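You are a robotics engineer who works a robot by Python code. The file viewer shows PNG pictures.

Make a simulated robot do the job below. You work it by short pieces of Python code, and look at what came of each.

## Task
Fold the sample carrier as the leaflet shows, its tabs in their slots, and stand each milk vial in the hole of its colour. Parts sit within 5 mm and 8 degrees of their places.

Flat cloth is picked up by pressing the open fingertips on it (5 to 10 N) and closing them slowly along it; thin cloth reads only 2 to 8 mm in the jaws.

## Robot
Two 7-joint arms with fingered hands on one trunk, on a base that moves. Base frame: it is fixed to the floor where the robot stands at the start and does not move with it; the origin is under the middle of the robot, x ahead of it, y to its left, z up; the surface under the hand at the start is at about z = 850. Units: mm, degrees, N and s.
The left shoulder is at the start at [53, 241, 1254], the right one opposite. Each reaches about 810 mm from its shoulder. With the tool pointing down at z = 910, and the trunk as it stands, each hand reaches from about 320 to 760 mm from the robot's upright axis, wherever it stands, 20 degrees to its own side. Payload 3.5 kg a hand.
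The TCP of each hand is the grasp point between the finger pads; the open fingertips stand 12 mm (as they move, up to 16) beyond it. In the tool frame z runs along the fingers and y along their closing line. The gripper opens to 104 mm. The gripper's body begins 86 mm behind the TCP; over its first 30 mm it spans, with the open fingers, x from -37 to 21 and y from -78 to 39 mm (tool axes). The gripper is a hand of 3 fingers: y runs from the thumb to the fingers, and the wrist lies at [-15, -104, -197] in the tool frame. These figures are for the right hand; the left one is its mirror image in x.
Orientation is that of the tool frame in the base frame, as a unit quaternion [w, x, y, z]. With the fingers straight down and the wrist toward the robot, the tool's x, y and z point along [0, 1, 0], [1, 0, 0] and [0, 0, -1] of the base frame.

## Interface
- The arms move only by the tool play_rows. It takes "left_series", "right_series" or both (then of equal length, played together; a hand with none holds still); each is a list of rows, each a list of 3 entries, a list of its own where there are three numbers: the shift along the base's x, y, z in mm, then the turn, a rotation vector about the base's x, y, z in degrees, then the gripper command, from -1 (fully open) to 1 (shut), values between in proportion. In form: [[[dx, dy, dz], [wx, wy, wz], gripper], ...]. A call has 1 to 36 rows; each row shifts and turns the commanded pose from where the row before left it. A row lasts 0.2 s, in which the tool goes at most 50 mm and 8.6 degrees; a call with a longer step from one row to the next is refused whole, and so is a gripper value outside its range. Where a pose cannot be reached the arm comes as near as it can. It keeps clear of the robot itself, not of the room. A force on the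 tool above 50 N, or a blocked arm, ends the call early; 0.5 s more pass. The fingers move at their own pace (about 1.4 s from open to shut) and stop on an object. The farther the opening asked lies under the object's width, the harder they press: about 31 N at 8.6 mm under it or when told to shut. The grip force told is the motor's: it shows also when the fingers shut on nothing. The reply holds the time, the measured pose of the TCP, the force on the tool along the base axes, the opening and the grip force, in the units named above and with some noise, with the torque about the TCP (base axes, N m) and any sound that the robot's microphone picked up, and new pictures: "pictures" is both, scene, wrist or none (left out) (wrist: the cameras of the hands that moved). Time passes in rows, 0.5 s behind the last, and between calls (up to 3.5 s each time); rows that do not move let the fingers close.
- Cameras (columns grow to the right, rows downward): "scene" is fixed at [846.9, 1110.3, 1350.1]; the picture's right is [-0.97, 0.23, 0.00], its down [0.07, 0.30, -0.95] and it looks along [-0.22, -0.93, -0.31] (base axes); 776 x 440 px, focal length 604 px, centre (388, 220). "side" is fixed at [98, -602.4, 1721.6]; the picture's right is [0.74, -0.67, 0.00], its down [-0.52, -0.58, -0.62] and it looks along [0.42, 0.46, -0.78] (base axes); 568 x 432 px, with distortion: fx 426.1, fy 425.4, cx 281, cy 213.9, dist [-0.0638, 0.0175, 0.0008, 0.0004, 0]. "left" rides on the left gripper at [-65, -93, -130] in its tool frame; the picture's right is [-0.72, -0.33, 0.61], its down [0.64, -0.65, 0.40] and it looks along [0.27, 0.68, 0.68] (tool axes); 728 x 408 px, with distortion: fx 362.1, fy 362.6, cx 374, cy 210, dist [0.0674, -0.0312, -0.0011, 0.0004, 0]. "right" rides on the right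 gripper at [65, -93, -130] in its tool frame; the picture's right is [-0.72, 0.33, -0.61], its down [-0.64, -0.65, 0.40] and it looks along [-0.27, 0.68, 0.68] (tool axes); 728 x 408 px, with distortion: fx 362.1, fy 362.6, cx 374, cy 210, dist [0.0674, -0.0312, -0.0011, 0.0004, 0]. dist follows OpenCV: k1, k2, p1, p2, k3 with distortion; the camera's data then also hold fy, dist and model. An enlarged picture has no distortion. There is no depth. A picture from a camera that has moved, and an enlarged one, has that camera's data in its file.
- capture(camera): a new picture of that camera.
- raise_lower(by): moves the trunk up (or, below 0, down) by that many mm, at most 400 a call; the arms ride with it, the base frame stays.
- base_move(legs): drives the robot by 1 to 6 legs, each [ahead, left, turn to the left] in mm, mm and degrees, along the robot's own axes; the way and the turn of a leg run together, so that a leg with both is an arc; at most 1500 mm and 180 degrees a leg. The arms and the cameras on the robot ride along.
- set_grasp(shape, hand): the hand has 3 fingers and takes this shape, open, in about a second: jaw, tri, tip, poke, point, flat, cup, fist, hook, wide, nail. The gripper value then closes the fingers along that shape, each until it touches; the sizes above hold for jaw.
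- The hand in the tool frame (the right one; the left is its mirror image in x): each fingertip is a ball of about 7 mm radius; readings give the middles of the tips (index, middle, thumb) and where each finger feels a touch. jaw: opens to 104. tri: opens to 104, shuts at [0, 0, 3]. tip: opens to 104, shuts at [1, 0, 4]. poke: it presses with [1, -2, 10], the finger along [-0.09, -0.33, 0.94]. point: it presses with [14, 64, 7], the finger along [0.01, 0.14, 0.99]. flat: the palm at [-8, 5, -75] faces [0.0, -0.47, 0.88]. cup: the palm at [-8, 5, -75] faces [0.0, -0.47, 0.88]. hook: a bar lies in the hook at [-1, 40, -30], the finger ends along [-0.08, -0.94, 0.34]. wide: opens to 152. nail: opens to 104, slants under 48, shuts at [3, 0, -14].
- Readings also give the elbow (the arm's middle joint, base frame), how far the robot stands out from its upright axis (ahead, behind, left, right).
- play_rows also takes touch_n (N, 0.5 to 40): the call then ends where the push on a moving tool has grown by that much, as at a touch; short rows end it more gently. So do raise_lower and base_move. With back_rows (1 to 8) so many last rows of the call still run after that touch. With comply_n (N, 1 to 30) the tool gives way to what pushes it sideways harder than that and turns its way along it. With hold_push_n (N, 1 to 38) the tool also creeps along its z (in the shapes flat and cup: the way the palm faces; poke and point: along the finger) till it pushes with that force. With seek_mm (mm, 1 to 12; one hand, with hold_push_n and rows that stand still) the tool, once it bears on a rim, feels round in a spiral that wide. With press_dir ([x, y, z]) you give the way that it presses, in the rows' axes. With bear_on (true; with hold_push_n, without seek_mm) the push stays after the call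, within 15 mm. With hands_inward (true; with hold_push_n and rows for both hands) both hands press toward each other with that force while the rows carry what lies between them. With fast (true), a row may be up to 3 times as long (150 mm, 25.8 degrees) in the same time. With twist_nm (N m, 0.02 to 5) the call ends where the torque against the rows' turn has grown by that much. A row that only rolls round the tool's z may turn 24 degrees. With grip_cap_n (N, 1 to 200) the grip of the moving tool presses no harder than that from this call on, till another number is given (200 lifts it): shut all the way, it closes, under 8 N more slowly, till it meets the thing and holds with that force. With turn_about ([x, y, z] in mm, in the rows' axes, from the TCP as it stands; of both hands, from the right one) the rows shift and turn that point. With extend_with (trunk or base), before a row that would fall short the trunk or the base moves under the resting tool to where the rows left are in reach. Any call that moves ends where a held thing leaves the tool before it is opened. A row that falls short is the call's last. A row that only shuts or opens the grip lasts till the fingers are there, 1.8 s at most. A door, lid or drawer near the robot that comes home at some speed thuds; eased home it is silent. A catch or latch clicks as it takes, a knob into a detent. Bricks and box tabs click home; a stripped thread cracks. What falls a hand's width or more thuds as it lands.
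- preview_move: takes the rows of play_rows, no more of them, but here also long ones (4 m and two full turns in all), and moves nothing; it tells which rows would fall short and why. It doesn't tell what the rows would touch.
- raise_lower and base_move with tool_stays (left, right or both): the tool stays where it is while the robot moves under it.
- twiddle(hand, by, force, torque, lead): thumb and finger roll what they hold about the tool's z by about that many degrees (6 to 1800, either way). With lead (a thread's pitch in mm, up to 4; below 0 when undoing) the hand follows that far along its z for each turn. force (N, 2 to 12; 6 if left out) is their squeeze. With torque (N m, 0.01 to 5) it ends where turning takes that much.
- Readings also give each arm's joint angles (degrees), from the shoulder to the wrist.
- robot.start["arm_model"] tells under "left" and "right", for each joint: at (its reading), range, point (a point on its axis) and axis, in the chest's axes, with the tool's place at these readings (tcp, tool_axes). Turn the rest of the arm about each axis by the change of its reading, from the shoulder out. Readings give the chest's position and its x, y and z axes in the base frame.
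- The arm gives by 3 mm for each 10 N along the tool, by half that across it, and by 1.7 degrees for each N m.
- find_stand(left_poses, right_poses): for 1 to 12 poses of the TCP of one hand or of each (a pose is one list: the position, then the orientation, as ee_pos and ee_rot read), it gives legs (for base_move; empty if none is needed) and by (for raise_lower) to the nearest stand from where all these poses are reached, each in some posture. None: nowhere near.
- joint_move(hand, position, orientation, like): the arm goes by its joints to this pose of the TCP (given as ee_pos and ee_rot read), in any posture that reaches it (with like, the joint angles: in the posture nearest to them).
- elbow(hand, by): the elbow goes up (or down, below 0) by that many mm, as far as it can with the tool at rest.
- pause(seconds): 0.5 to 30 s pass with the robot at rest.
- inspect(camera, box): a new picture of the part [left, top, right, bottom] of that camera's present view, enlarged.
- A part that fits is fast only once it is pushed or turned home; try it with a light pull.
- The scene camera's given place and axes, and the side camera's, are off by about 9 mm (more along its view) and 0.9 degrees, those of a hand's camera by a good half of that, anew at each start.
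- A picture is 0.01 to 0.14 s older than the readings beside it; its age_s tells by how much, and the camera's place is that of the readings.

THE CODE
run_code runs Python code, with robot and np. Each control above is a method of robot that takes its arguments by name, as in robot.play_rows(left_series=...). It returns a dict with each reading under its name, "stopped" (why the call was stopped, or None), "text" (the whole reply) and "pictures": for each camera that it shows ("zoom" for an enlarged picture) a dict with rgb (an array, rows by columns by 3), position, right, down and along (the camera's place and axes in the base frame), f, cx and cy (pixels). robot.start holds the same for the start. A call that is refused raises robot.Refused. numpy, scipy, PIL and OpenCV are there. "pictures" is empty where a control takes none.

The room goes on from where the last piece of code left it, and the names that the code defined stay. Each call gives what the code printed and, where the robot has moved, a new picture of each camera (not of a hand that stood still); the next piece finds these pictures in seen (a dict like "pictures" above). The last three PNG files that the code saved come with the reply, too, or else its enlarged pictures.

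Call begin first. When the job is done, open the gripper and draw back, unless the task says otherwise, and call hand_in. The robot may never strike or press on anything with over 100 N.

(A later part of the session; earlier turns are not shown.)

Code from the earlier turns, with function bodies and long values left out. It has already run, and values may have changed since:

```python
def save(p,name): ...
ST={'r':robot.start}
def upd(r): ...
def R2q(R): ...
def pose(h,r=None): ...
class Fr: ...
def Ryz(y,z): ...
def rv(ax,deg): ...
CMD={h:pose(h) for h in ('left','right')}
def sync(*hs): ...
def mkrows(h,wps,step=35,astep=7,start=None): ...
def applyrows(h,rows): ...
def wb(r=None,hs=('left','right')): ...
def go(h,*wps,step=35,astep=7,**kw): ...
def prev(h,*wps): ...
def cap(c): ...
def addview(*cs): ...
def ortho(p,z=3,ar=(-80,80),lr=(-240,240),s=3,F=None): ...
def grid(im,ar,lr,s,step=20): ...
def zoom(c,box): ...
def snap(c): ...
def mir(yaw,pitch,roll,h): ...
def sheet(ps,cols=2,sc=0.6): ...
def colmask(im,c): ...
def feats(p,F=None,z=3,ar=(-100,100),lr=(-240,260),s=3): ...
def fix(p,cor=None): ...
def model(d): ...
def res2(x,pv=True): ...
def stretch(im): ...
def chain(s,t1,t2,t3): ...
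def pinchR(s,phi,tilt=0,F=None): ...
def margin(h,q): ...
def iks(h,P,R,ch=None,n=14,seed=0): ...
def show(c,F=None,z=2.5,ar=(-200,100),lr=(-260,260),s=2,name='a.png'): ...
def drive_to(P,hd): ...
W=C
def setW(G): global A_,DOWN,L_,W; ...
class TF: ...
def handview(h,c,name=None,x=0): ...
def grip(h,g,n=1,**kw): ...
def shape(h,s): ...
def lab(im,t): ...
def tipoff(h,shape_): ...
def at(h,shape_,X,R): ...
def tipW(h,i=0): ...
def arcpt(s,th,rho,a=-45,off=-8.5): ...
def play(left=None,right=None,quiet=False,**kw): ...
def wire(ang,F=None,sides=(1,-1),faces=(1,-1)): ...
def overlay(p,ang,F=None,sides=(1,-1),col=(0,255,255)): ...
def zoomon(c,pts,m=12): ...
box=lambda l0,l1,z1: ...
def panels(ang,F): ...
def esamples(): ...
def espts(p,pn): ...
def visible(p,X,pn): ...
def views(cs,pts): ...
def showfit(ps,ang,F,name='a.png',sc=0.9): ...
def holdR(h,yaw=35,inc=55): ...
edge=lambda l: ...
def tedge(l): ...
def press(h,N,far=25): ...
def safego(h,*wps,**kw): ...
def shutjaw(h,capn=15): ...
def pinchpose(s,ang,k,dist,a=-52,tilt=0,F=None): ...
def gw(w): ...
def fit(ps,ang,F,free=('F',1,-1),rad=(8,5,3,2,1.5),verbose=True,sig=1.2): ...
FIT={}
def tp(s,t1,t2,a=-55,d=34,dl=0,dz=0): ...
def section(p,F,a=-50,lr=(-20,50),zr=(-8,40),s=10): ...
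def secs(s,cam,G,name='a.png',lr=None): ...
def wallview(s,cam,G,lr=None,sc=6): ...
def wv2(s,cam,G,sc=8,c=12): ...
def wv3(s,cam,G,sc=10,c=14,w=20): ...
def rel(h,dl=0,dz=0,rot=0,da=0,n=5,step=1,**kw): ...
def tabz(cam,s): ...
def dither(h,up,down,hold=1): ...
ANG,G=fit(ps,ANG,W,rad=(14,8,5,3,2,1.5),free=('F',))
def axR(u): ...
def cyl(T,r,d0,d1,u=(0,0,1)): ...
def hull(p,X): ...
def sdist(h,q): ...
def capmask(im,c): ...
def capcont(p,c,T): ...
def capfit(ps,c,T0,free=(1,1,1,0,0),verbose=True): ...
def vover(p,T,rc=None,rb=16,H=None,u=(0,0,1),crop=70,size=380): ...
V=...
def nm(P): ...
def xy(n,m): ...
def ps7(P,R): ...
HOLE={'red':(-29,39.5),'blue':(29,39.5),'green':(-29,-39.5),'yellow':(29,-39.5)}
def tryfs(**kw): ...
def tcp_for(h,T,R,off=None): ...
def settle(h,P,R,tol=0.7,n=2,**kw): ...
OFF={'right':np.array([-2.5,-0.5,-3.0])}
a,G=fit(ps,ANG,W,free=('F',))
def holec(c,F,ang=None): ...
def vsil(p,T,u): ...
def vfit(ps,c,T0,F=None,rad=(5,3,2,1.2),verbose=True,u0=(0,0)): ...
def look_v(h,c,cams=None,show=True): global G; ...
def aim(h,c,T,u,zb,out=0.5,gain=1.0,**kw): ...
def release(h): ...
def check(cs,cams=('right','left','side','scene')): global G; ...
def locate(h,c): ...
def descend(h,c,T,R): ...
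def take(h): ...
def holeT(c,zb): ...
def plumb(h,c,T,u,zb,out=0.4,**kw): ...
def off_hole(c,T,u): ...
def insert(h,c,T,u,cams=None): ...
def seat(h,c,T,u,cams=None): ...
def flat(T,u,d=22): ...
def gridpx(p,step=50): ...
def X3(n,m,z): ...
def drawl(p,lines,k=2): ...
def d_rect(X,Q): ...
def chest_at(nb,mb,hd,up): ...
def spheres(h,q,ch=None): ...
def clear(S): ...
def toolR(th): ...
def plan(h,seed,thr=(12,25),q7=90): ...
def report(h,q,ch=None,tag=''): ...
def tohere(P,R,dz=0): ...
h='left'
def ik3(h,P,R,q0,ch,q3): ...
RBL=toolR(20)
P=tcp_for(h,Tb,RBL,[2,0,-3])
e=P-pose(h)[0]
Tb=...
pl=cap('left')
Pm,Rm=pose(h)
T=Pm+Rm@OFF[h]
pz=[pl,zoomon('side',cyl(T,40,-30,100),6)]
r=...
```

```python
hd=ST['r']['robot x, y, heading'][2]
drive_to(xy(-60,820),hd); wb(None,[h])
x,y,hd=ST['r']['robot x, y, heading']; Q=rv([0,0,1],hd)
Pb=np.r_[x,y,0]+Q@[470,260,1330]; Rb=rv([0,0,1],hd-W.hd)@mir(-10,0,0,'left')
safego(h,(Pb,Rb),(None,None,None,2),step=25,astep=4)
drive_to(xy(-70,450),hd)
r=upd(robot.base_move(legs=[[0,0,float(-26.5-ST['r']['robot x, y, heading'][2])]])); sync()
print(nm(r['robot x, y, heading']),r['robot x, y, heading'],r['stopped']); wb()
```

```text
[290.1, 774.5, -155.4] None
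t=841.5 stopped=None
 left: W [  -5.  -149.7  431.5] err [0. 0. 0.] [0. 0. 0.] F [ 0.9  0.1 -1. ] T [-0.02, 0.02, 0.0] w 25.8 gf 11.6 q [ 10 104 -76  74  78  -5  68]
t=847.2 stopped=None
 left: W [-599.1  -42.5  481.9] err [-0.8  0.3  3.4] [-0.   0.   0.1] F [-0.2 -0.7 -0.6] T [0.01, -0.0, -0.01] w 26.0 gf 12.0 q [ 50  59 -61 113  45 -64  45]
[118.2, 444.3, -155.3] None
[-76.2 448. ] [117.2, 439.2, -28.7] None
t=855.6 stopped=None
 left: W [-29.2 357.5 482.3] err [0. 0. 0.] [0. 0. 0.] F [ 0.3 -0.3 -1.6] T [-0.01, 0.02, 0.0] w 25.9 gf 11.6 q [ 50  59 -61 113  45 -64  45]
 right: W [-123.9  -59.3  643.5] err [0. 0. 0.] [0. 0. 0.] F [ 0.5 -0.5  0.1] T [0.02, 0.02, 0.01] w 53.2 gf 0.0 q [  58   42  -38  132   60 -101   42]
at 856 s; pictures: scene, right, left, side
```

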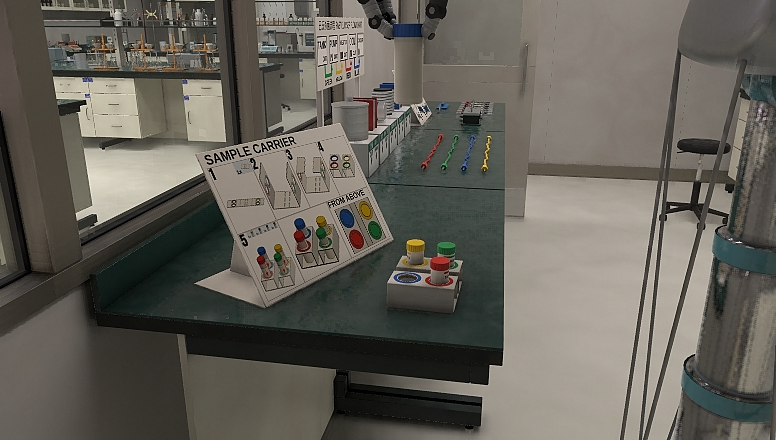

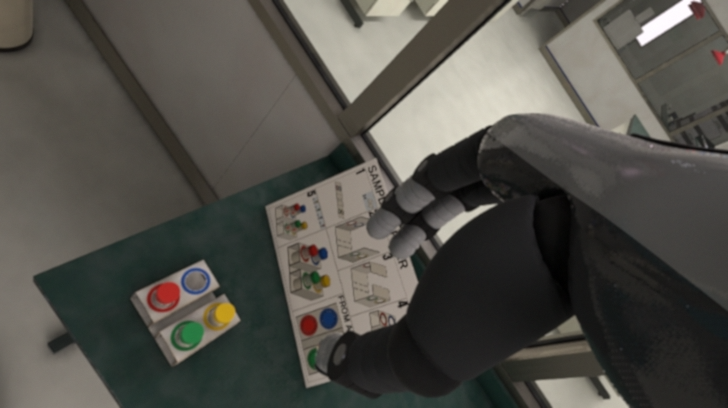

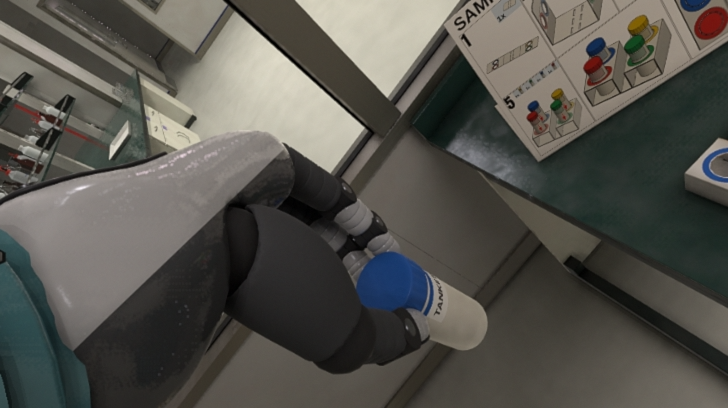

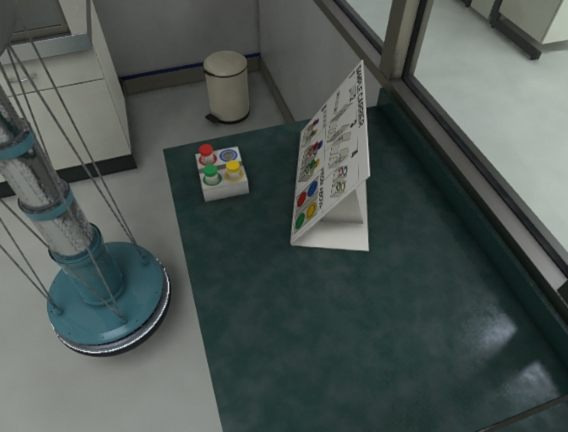

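```python
safego('right',(W.p(-150,-200,640),mir(-15,0,0,'right')))
safego('left',(CMD['left'][0]+[0,0,110],None),step=25)
r=upd(robot.raise_lower(by=-370)); sync(); print(r['stopped'],r['chest position']); wb()
RI=mir(-64,0,0,'left')
safego(h,(tcp_for(h,holeT('blue',130),RI,OFF[h]),RI),(None,None,None,2),step=25,astep=5)
report(h,ST['r']['left_joint angles'])
```

```text
t=857.0 stopped=None
 right: W [-150.5 -198.4  640.1] err [-0.5  1.6  0.1] [-0.2 -0.1  0.1] F [-0.1 -1.1  0. ] T [0.01, 0.02, -0.04] w 53.2 gf 0.0 q [ 35  74 -16 135  74 -82  33]
t=858.4 stopped=None
 left: W [-29.6 356.4 593.3] err [-0.4 -1.1  1. ] [ 0.1 -0.1  0. ] F [-0.6 -0.5 -1.1] T [0.05, -0.03, 0.0] w 25.7 gf 11.8 q [ 62  60 -54 117  58 -78  42]
None [150.0, 424.0, 1264.1]
t=863.6 stopped=None
 left: W [-29.7 357.5 223.6] err [0. 0. 0.] [0. 0. 0.] F [-0.1 -0.5 -0.3] T [-0.02, 0.01, 0.04] w 25.7 gf 12.2 q [ 52  57 -37 124  55 -87  40]
 right: W [-149.7 -200.1  271.1] err [0. 0. 0.] [0. 0. 0.] F [-0.1 -0.7  0.2] T [-0.01, 0.03, 0.04] w 53.2 gf 0.0 q [ 34  88 -14 140  79 -70  37]
t=866.8 stopped=None
 left: W [ 27.3  39.8 207.3] err [-0.1 -1.7 -2.2] [ 0.1  0.1 -0. ] F [-0.  -0.2  0. ] T [-0.01, -0.0, 0.03] w 25.7 gf 11.5 q [ 72   6 -55  77  62 -76  -5]
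 [ 72   6 -55  77  62 -76  -5] elbow [281. 677.] 1161.0 wall arm 519 hand 507 | leaflet arm 336 hand 242
at 867 s; pictures: scene, right, left, side
```

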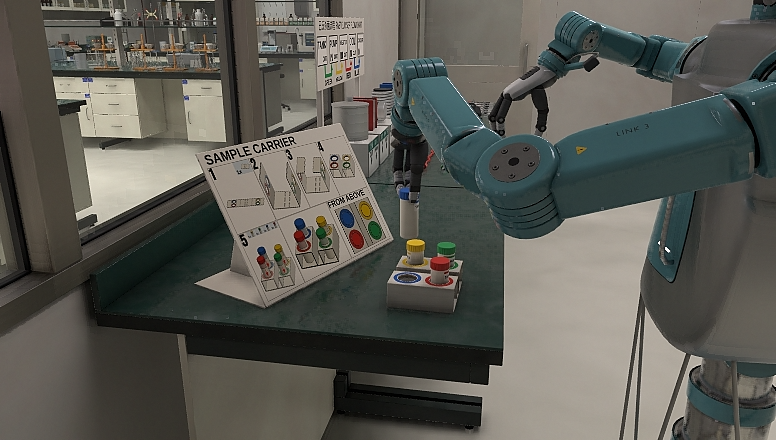

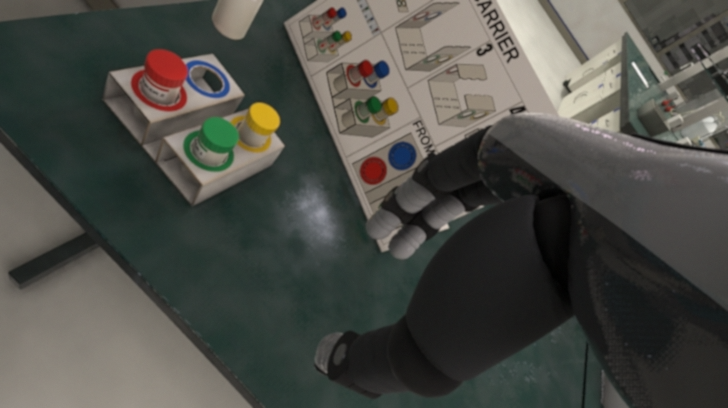

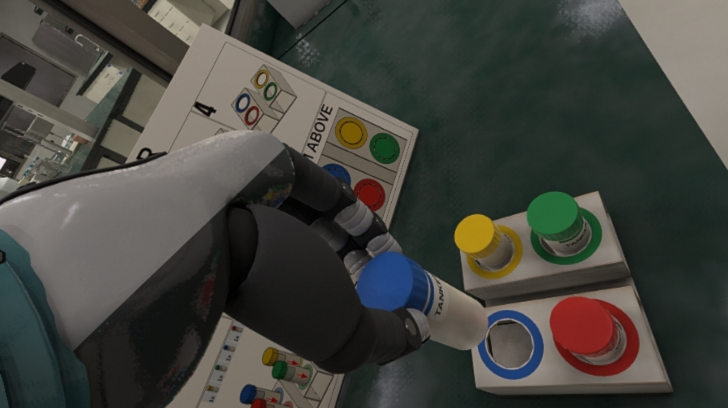

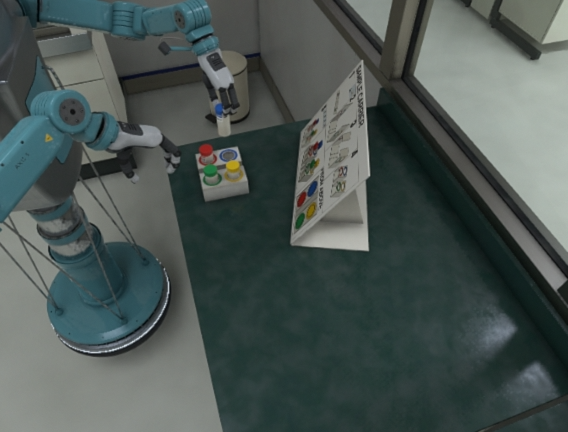

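```python
r=upd(robot.elbow(hand='left',by=60)); sync('left')
safego(h,(tcp_for(h,holeT('blue',66),RI,OFF[h]),RI),(None,None,None,3),step=10,touch_n=3)
T,u=look_v('left','blue')
```

```text
t=871.2 stopped=None
 left: W [ 28.2  42.7 145.3] err [ 0.7  1.1 -0.2] [ 0.1  0.1 -0. ] F [-0.4  0.  -0.7] T [0.02, -0.02, -0.01] w 24.9 gf 12.4 q [ 80  12 -80  75  75 -56  -1]
carrier [0.4 0.3 0. ] turn -0.18
blue: top [ 27.6  42.  149.9] bottom [28.  44.2 67.5] tilt(a,l) [-0.3 -1.6] n [84, 74, 81, 85] med [0.2, 0.23, 0.24, 0.36] | hole [29.  38.7 47.4] axis-hole [-0.9  6.1  0. ]
at 871 s; pictures: scene, left, side, b.png
```

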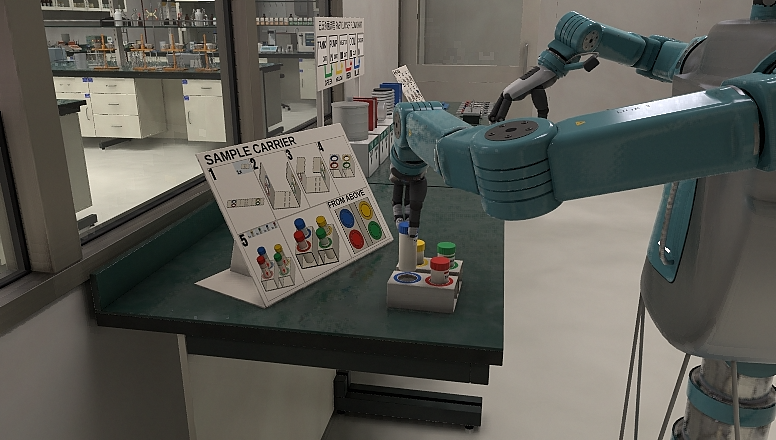

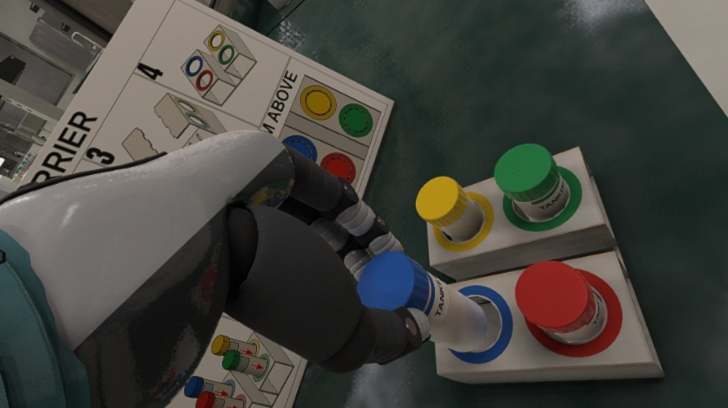

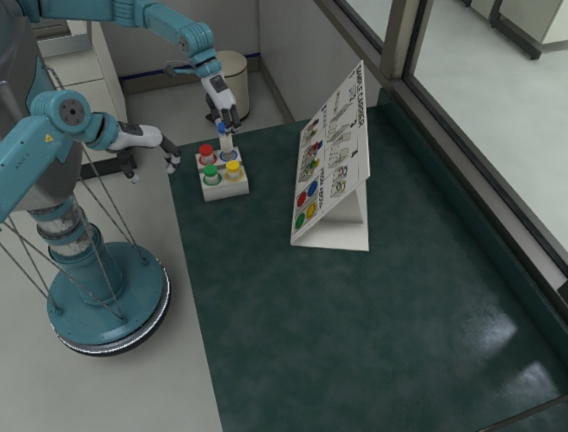

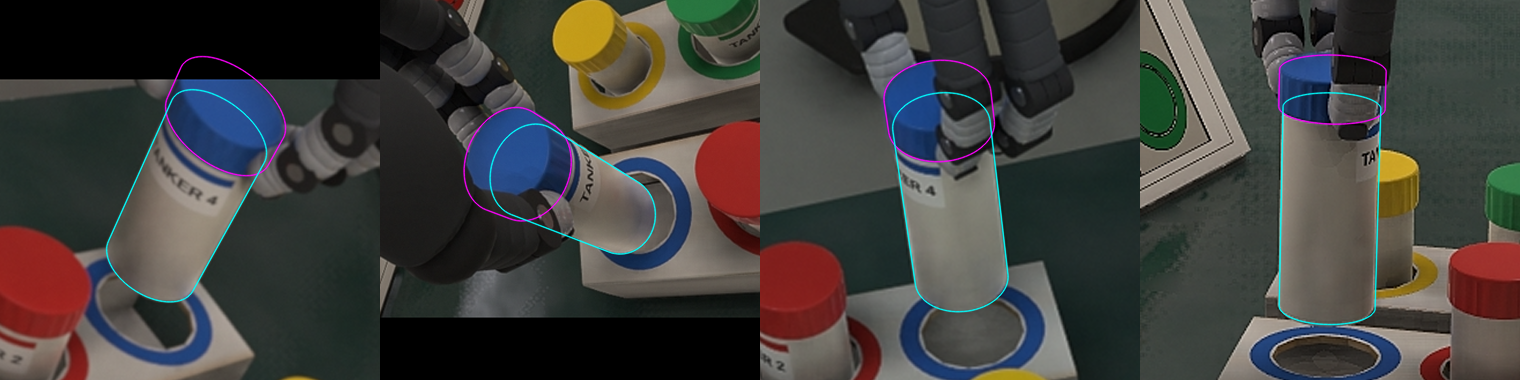

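```python
plumb(h,'blue',T,u,60,step=3,touch_n=2.5)
T,u=look_v('left','blue')
T,u=insert('left','blue',T,u)
```

```text
t=872.6 stopped=None
 left: W [ 27.9  39.8 137. ] err [-0.9  1.3 -1.1] [-0.1  0.2  0.1] F [-0.2 -0.1 -0.6] T [-0.02, -0.01, 0.03] w 24.9 gf 12.1 q [ 79  13 -80  74  76 -53  -2]
carrier [0.2 0.3 0. ] turn -0.18
blue: top [ 28.8  39.4 142.7] bottom [28.5 39.3 60.2] tilt(a,l) [0.2 0.1] n [90, 75, 79, 86] med [0.22, 0.29, 0.24, 0.32] | hole [29.  38.7 47.4] axis-hole [-0.6  0.6  0. ]
t=873.9 stopped=None
 left: W [ 29.7  39.7 130.5] err [ 0.6  1.5 -0.4] [-0.2 -0.   0.1] F [ 0.9  0.1 -0.2] T [0.04, 0.04, 0.0] w 24.9 gf 12.8 q [ 78  12 -81  74  76 -52  -3]
carrier [0.5 0.4 0. ] turn -0.16
blue: top [ 30.4  38.6 135.8] bottom [30.7 38.8 53.3] tilt(a,l) [-0.2 -0.1] n [86, 72, 72, 82] med [0.23, 0.31, 0.22, 0.34] | hole [29.  38.7 47.4] axis-hole [1.6 0.1 0. ]
carrier [ 0.3 -0.1  0. ] turn -0.18
blue: top [ 28.7  39.4 134.6] bottom [29.3 39.2 52.1] tilt(a,l) [-0.4  0.1] n [94, 67, 72, 81] med [0.22, 0.29, 0.24, 0.26] | hole [29.  38.7 47.4] axis-hole [0.3 0.5 0. ]
t=877.6 stopped=None
 left: W [ 29.1  39.4 113.5] err [ 1.5  1.2 -0. ] [-0.2 -0.   0.1] F [-0.3 -0.5 -1.2] T [-0.0, 0.03, 0.01] w 24.7 gf 12.0 q [ 77  12 -81  73  74 -51  -3]
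t=880.2 stopped=None
 left: W [30.5 39.1 88.4] err [ 2.9  0.9 -0.1] [-0.2 -0.   0.1] F [-0.6 -0.8 -0.6] T [-0.03, -0.03, 0.02] w 24.7 gf 12.0 q [ 74  12 -82  70  74 -49  -5]
carrier [0.2 0.  0. ] turn -0.15
blue: top [29.6 39.3 93.6] bottom [29.3 38.5 11.1] tilt(a,l) [0.2 0.6] n [51, 33, 34, 36] med [0.25, 0.17, 0.24, 0.26] | hole [29.1 38.7 47.4] axis-hole [0.4 0.2 0. ]
at 880 s; pictures: scene, left, side, b.png
```

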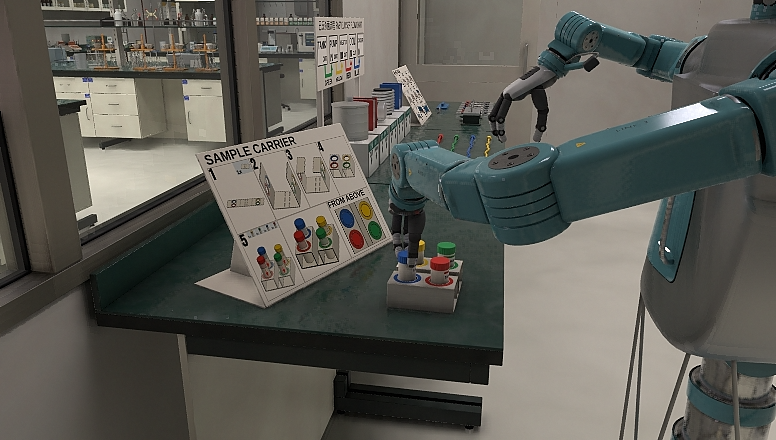

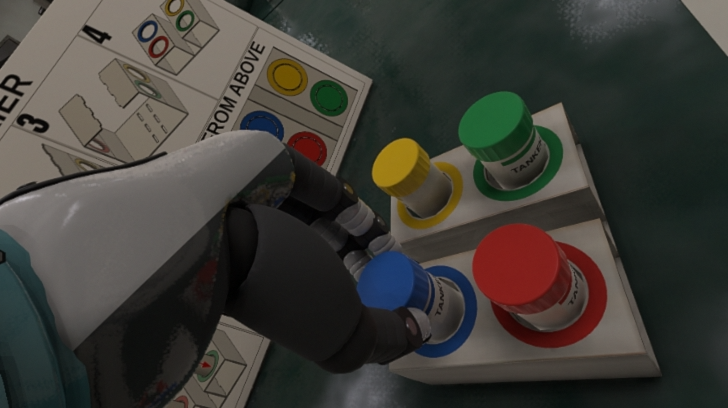

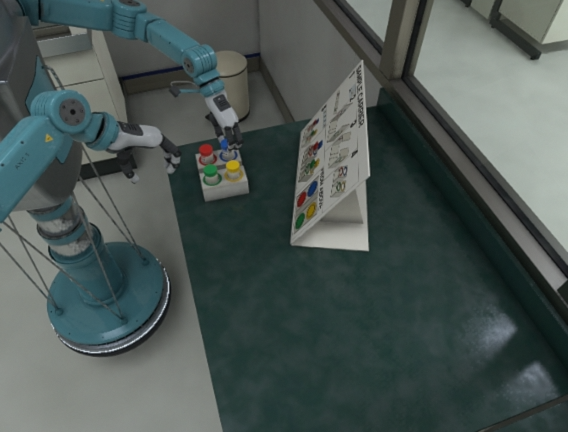

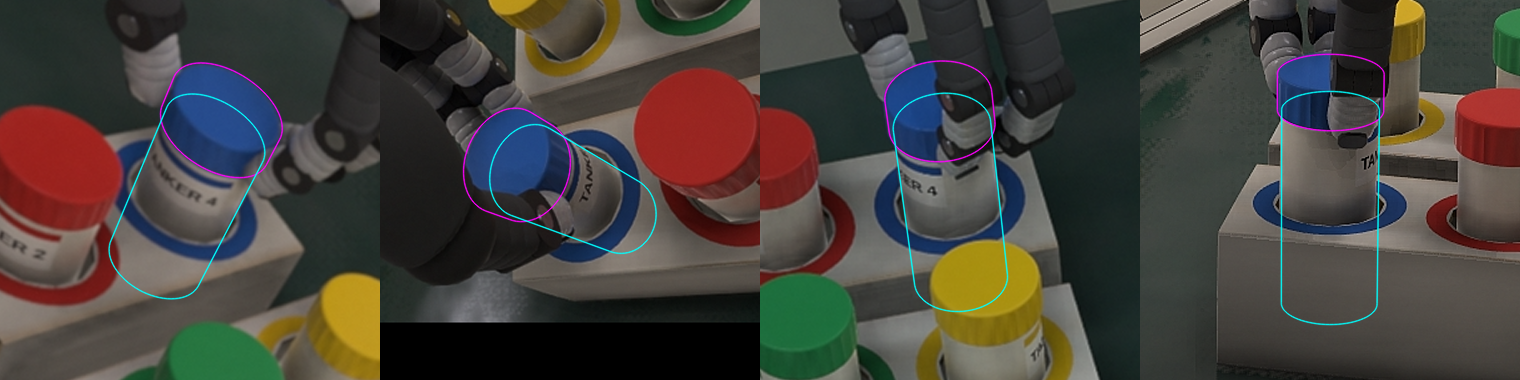

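```python
T,u=seat('left','blue',*flat(T,u))
if G.inv(T)[2]<88.3 and ST['r']['left_mean force'][2]>-0.2:
    release(h)
    safego(h,(W.p(-120,230,270),mir(-10,0,0,'left'),-1))
    check(['yellow','green','red','blue'])
```

```text
>> ["stopped in row 7 (left hand): the force on the tool changed by as much as was asked; the commanded pose now lies on the row's line, as far along as the tool got"]
t=883.7 stopped=stopped in row 7 (left hand): the force on the tool changed by as much as was asked; the commanded pose now lies on the row's line, as far along as the tool got
 left: W [27.9 40.  81.2] err [0. 0. 0.] [0. 0. 0.] F [-0.1 -1.1 -0.3] T [-0.01, -0.03, 0.02] w 25.1 gf 12.0 q [ 73  11 -82  70  73 -48  -6]
t=884.4 stopped=None
 left: W [27.6 41.4 82.1] err [-0.4  1.4  0.9] [0. 0. 0.] F [-0.3  0.2  0.7] T [-0.03, 0.02, -0.02] w 25.1 gf 12.7 q [ 73  12 -82  70  73 -48  -6]
[-0.02, 0.13, 0.28]
carrier [0.4 0.2 0. ] turn -0.18
blue: top [29.2 40.5 86.6] bottom [27.6 39.9  4.1] tilt(a,l) [1.1 0.4] n [46, 29, 26, 31] med [0.29, 0.22, 0.18, 0.27] | hole [29.1 38.7 47.4] axis-hole [-0.6  1.5  0. ]
[[-6.0, 34.1, 5.0], [11.1, 34.0, 4.6], [-0.1, -35.2, 3.7]]
t=889.2 stopped=None
 left: W [ 28.1  40.3 176.4] err [0.2 0.3 1.2] [ 0.2 -0.1  0. ] F [0.3 0.4 0.2] T [-0.0, -0.04, 0.01] w 52.6 gf 0.1 q [ 81  13 -77  77  76 -58  -1]
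t=891.3 stopped=None
 left: W [-116.9  229.9  269.6] err [ 3.1 -0.1 -0.4] [-0.3  0.2  0. ] F [0.  0.  0.5] T [0.02, 0.03, 0.0] w 95.4 gf 0.2 q [ 91  45 -72 140  63 -98  81]
carrier [0.1 0.1 0. ] turn -0.17
yellow: top [ 29.  -39.8  86.8] bottom [ 29.1 -40.1   4.3] tilt(a,l) [-0.   0.2] n [49, 51, 47, 48] med [0.13, 0.13, 0.27, 0.31] | hole [ 29.1 -38.3  47.4] axis-hole [-0.  -1.6  0. ]
green: top [-29.9 -39.4  86.7] bottom [-30.8 -39.8   4.2] tilt(a,l) [0.6 0.3] n [44, 43, 49, 40] med [0.61, 0.23, 0.28, 0.17] | hole [-29.  -38.3  47.4] axis-hole [-1.3 -1.2  0. ]
red: top [-29.4  39.3  86.8] bottom [-29.8  38.3   4.3] tilt(a,l) [0.3 0.7] n [47, 45, 51, 52] med [0.21, 0.38, 0.19, 0.14] | hole [-29.   38.7  47.4] axis-hole [-0.5  0.1  0. ]
blue: top [28.8 40.6 86.8] bottom [28.3 40.2  4.3] tilt(a,l) [0.4 0.3] n [51, 46, 49, 50] med [0.28, 0.27, 0.16, 0.19] | hole [29.1 38.7 47.4] axis-hole [-0.5  1.8  0. ]
at 894 s; pictures: scene, left, side, b.png, a.png
```

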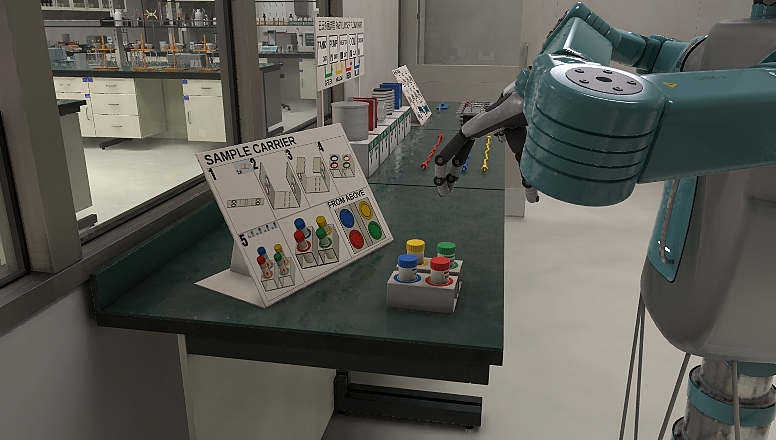

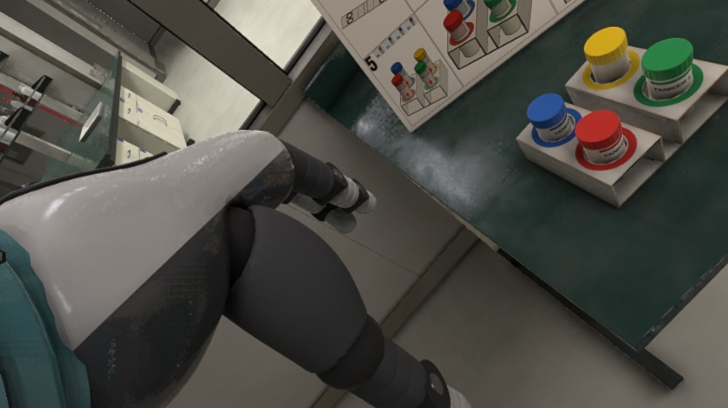

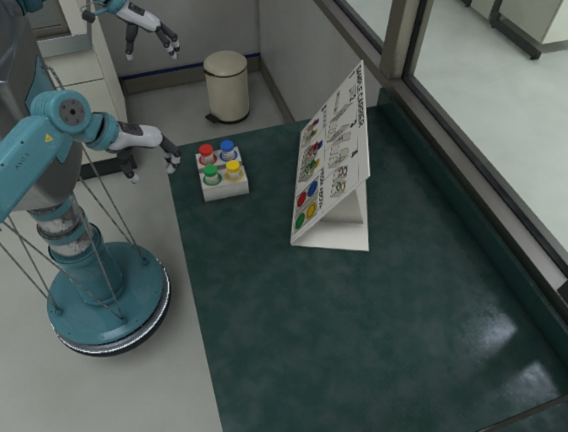

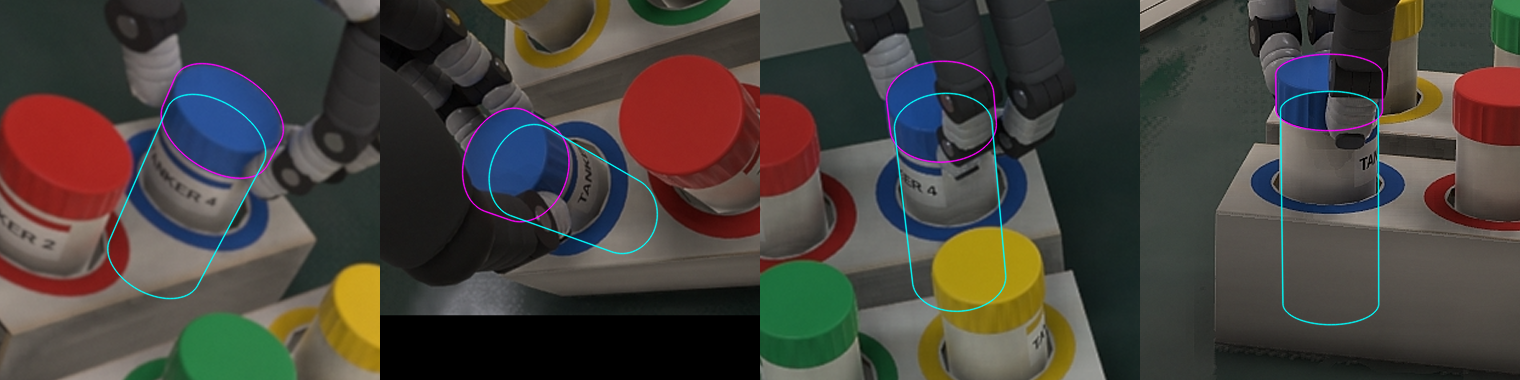

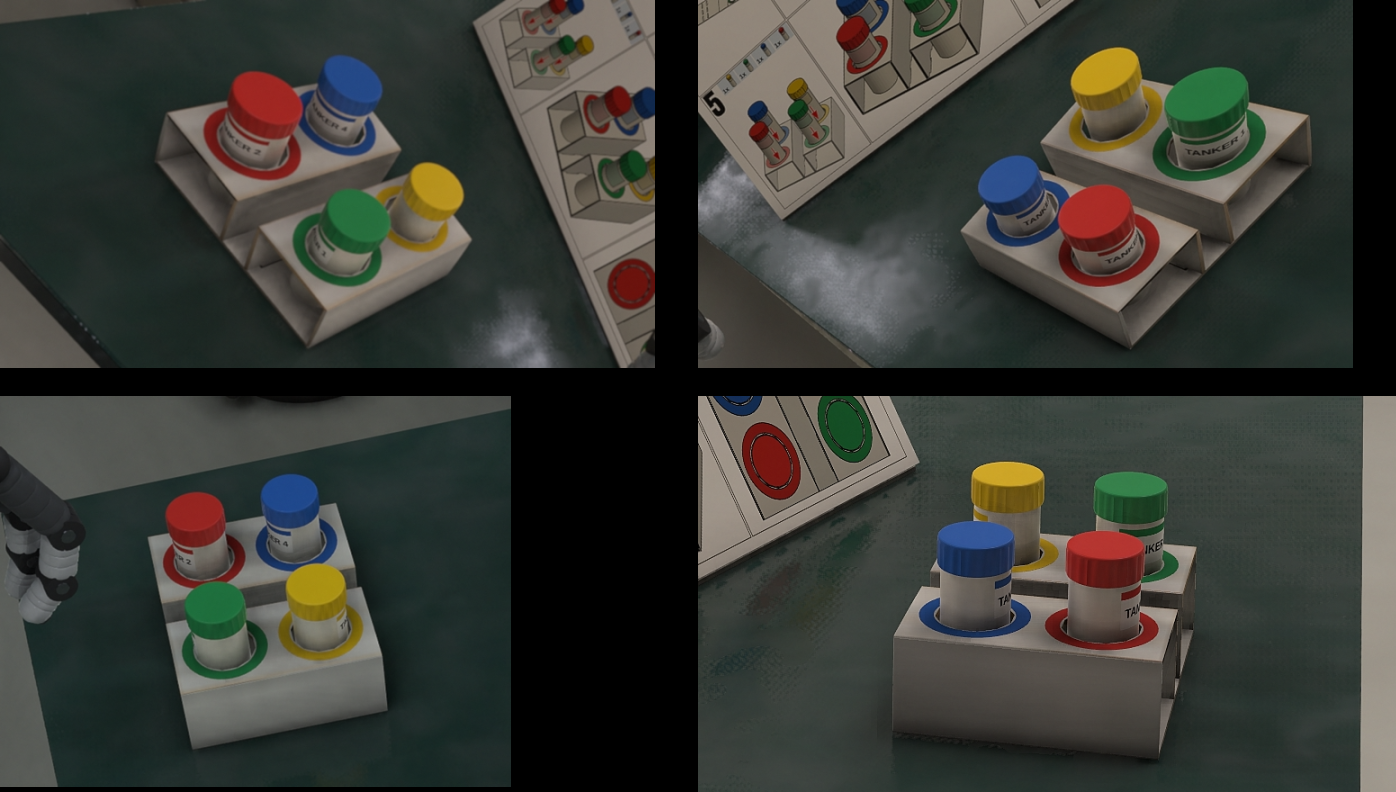

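```python
grip('right',-1,4,quiet=True)
r=upd(robot.pause(seconds=6))
ps=[zoomon(k,box(-75,75,95),8) for k in ('right','left','side','scene')]
a,G2=fit(ps,ANG,G,free=('F',1,-1),rad=(3,2,1.5)); showfit(FIT['ps'],a,G2,'a.png')
for c in V: vfit(FIT['ps'],c,G2.p(*HOLE[c],86),G2)
s0=robot.start['pictures']['side']['rgb']; s1=cap('side')['rgb']
save(sheet([s0,s1],2,1.3),'b.png'); wb()
```

```text
fit: shift [ 0.  -0.4] turn -0.02 L [92.7 87.2 90.2] R [94.1 85.5 93. ] n [105, 43, 270, 38, 48, 245, 34] med 0.17 tipL [10.5  0.8] tipR [-11.3   1. ] offs [[0.4, 1.1, -2.0], [0.3, -1.5, -1.4], [-0.5, 3.4, -2.1], [-0.2, -3.0, 0.3]]
red: top [-29.4  39.7  86.9] bottom [-29.8  38.6   4.4] tilt(a,l) [0.3 0.7] n [47, 45, 51, 52] med [0.2, 0.38, 0.17, 0.14] | hole [-29.   38.7  47.4] axis-hole [-0.5  0.5  0. ]
yellow: top [ 29.1 -39.4  86.9] bottom [ 29.  -39.8   4.4] tilt(a,l) [0.  0.3] n [49, 51, 47, 47] med [0.14, 0.13, 0.25, 0.3] | hole [ 29.  -38.3  47.4] axis-hole [-0.  -1.2  0. ]
green: top [-30.2 -38.8  86.9] bottom [-30.2 -40.    4.4] tilt(a,l) [0.  0.8] n [42, 39, 50, 42] med [0.64, 0.22, 0.29, 0.19] | hole [-29.1 -38.3  47.4] axis-hole [-1.2 -1.   0. ]
blue: top [28.8 41.1 86.9] bottom [28.2 40.5  4.4] tilt(a,l) [0.4 0.4] n [51, 42, 49, 49] med [0.27, 0.27, 0.15, 0.19] | hole [29.1 38.7 47.4] axis-hole [-0.5  2.1  0. ]
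t=908.4 stopped=None
 left: W [-117.   229.9  269.6] err [ 3.  -0.1 -0.4] [-0.   0.3 -0.1] F [-0.2 -0.3 -0.5] T [-0.01, 0.0, -0.02] w 95.4 gf 0.0 q [ 91  45 -72 140  63 -98  81]
 right: W [-150.  -199.6  269.7] err [-0.3  0.5 -1.4] [-0.1  0.  -0. ] F [0.3 0.6 0.3] T [-0.02, 0.01, 0.03] w 97.7 gf 0.1 q [ 34  88 -14 140  79 -70  37]
at 913 s; pictures: scene, right, side, a.png, b.png
```

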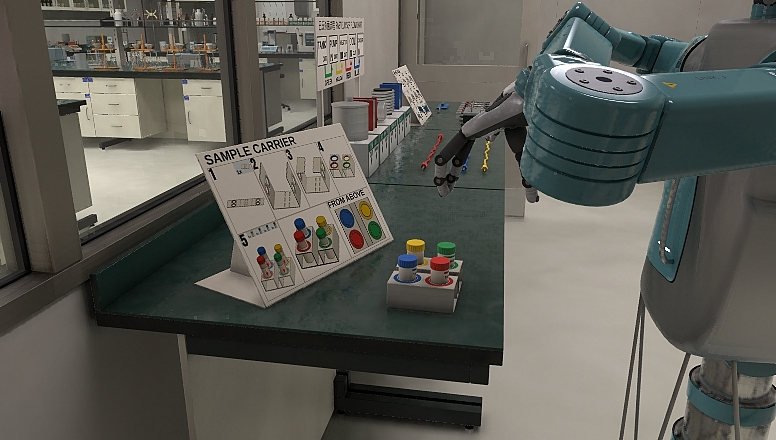

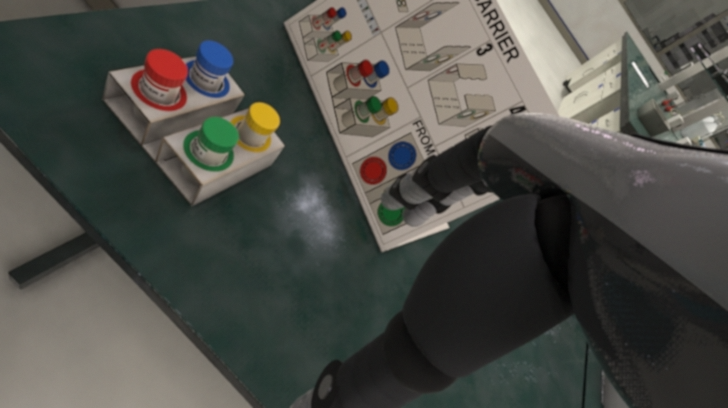

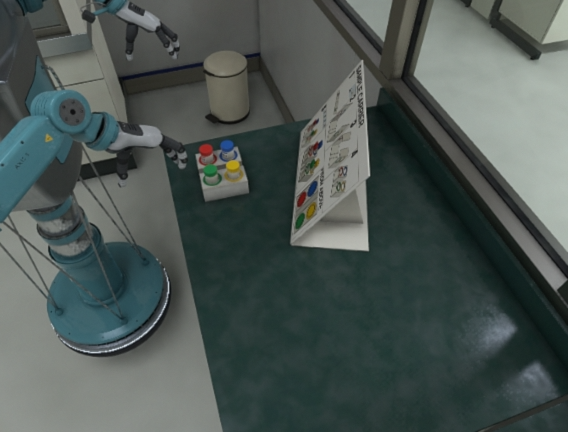

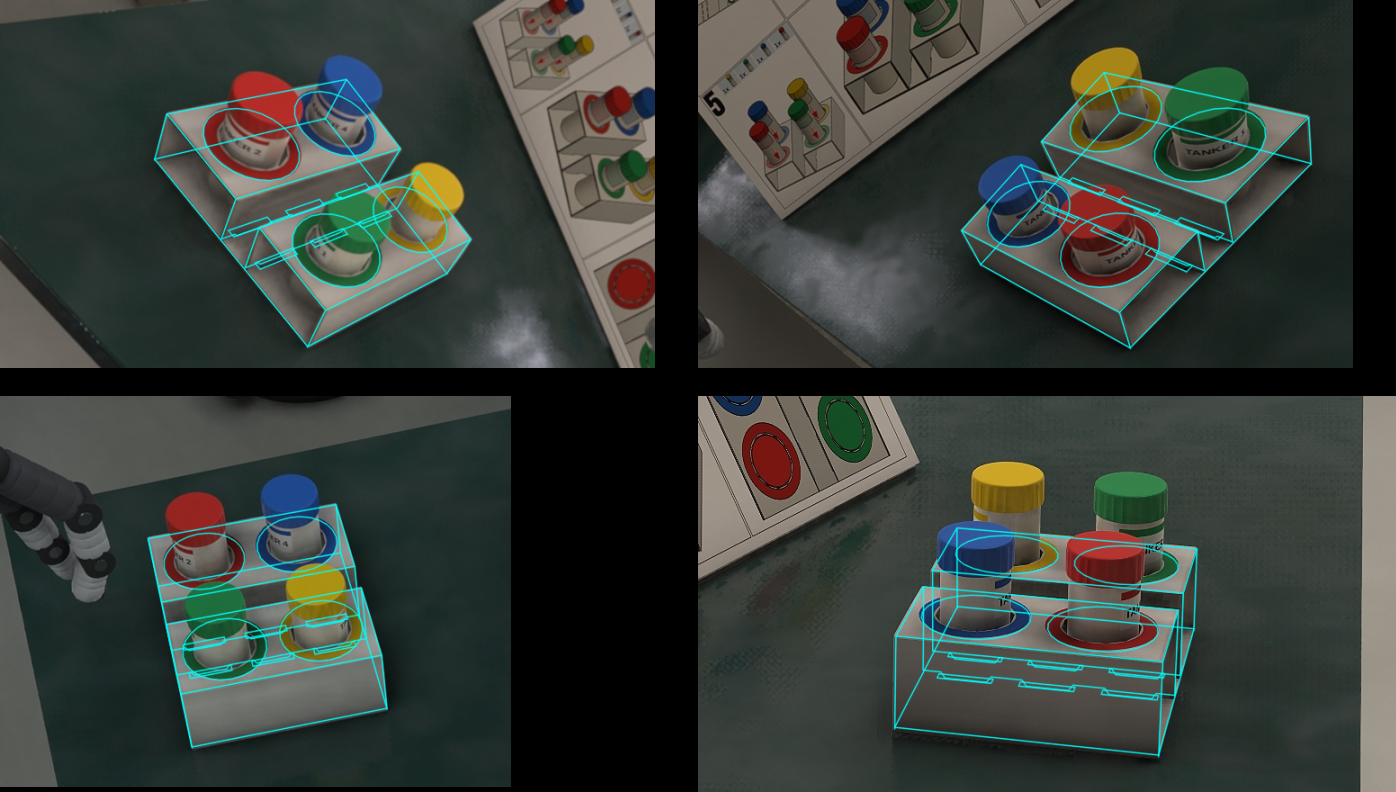

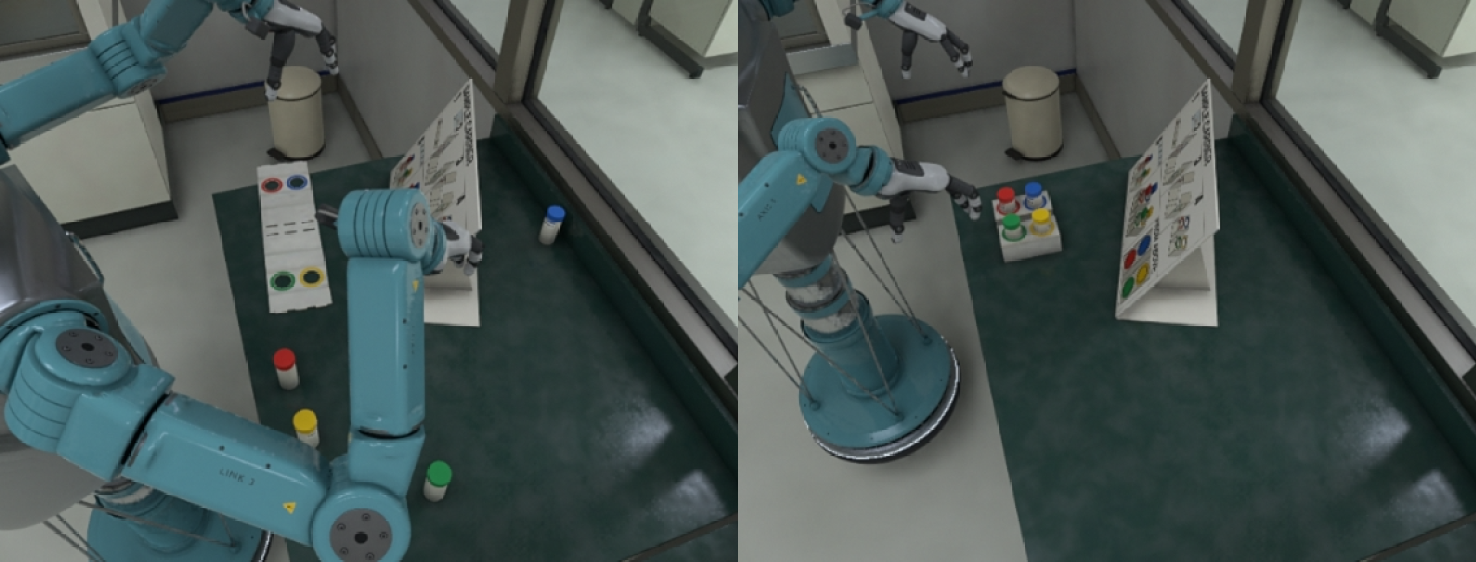

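Request:
hand_in()

```text
Handed in.
```

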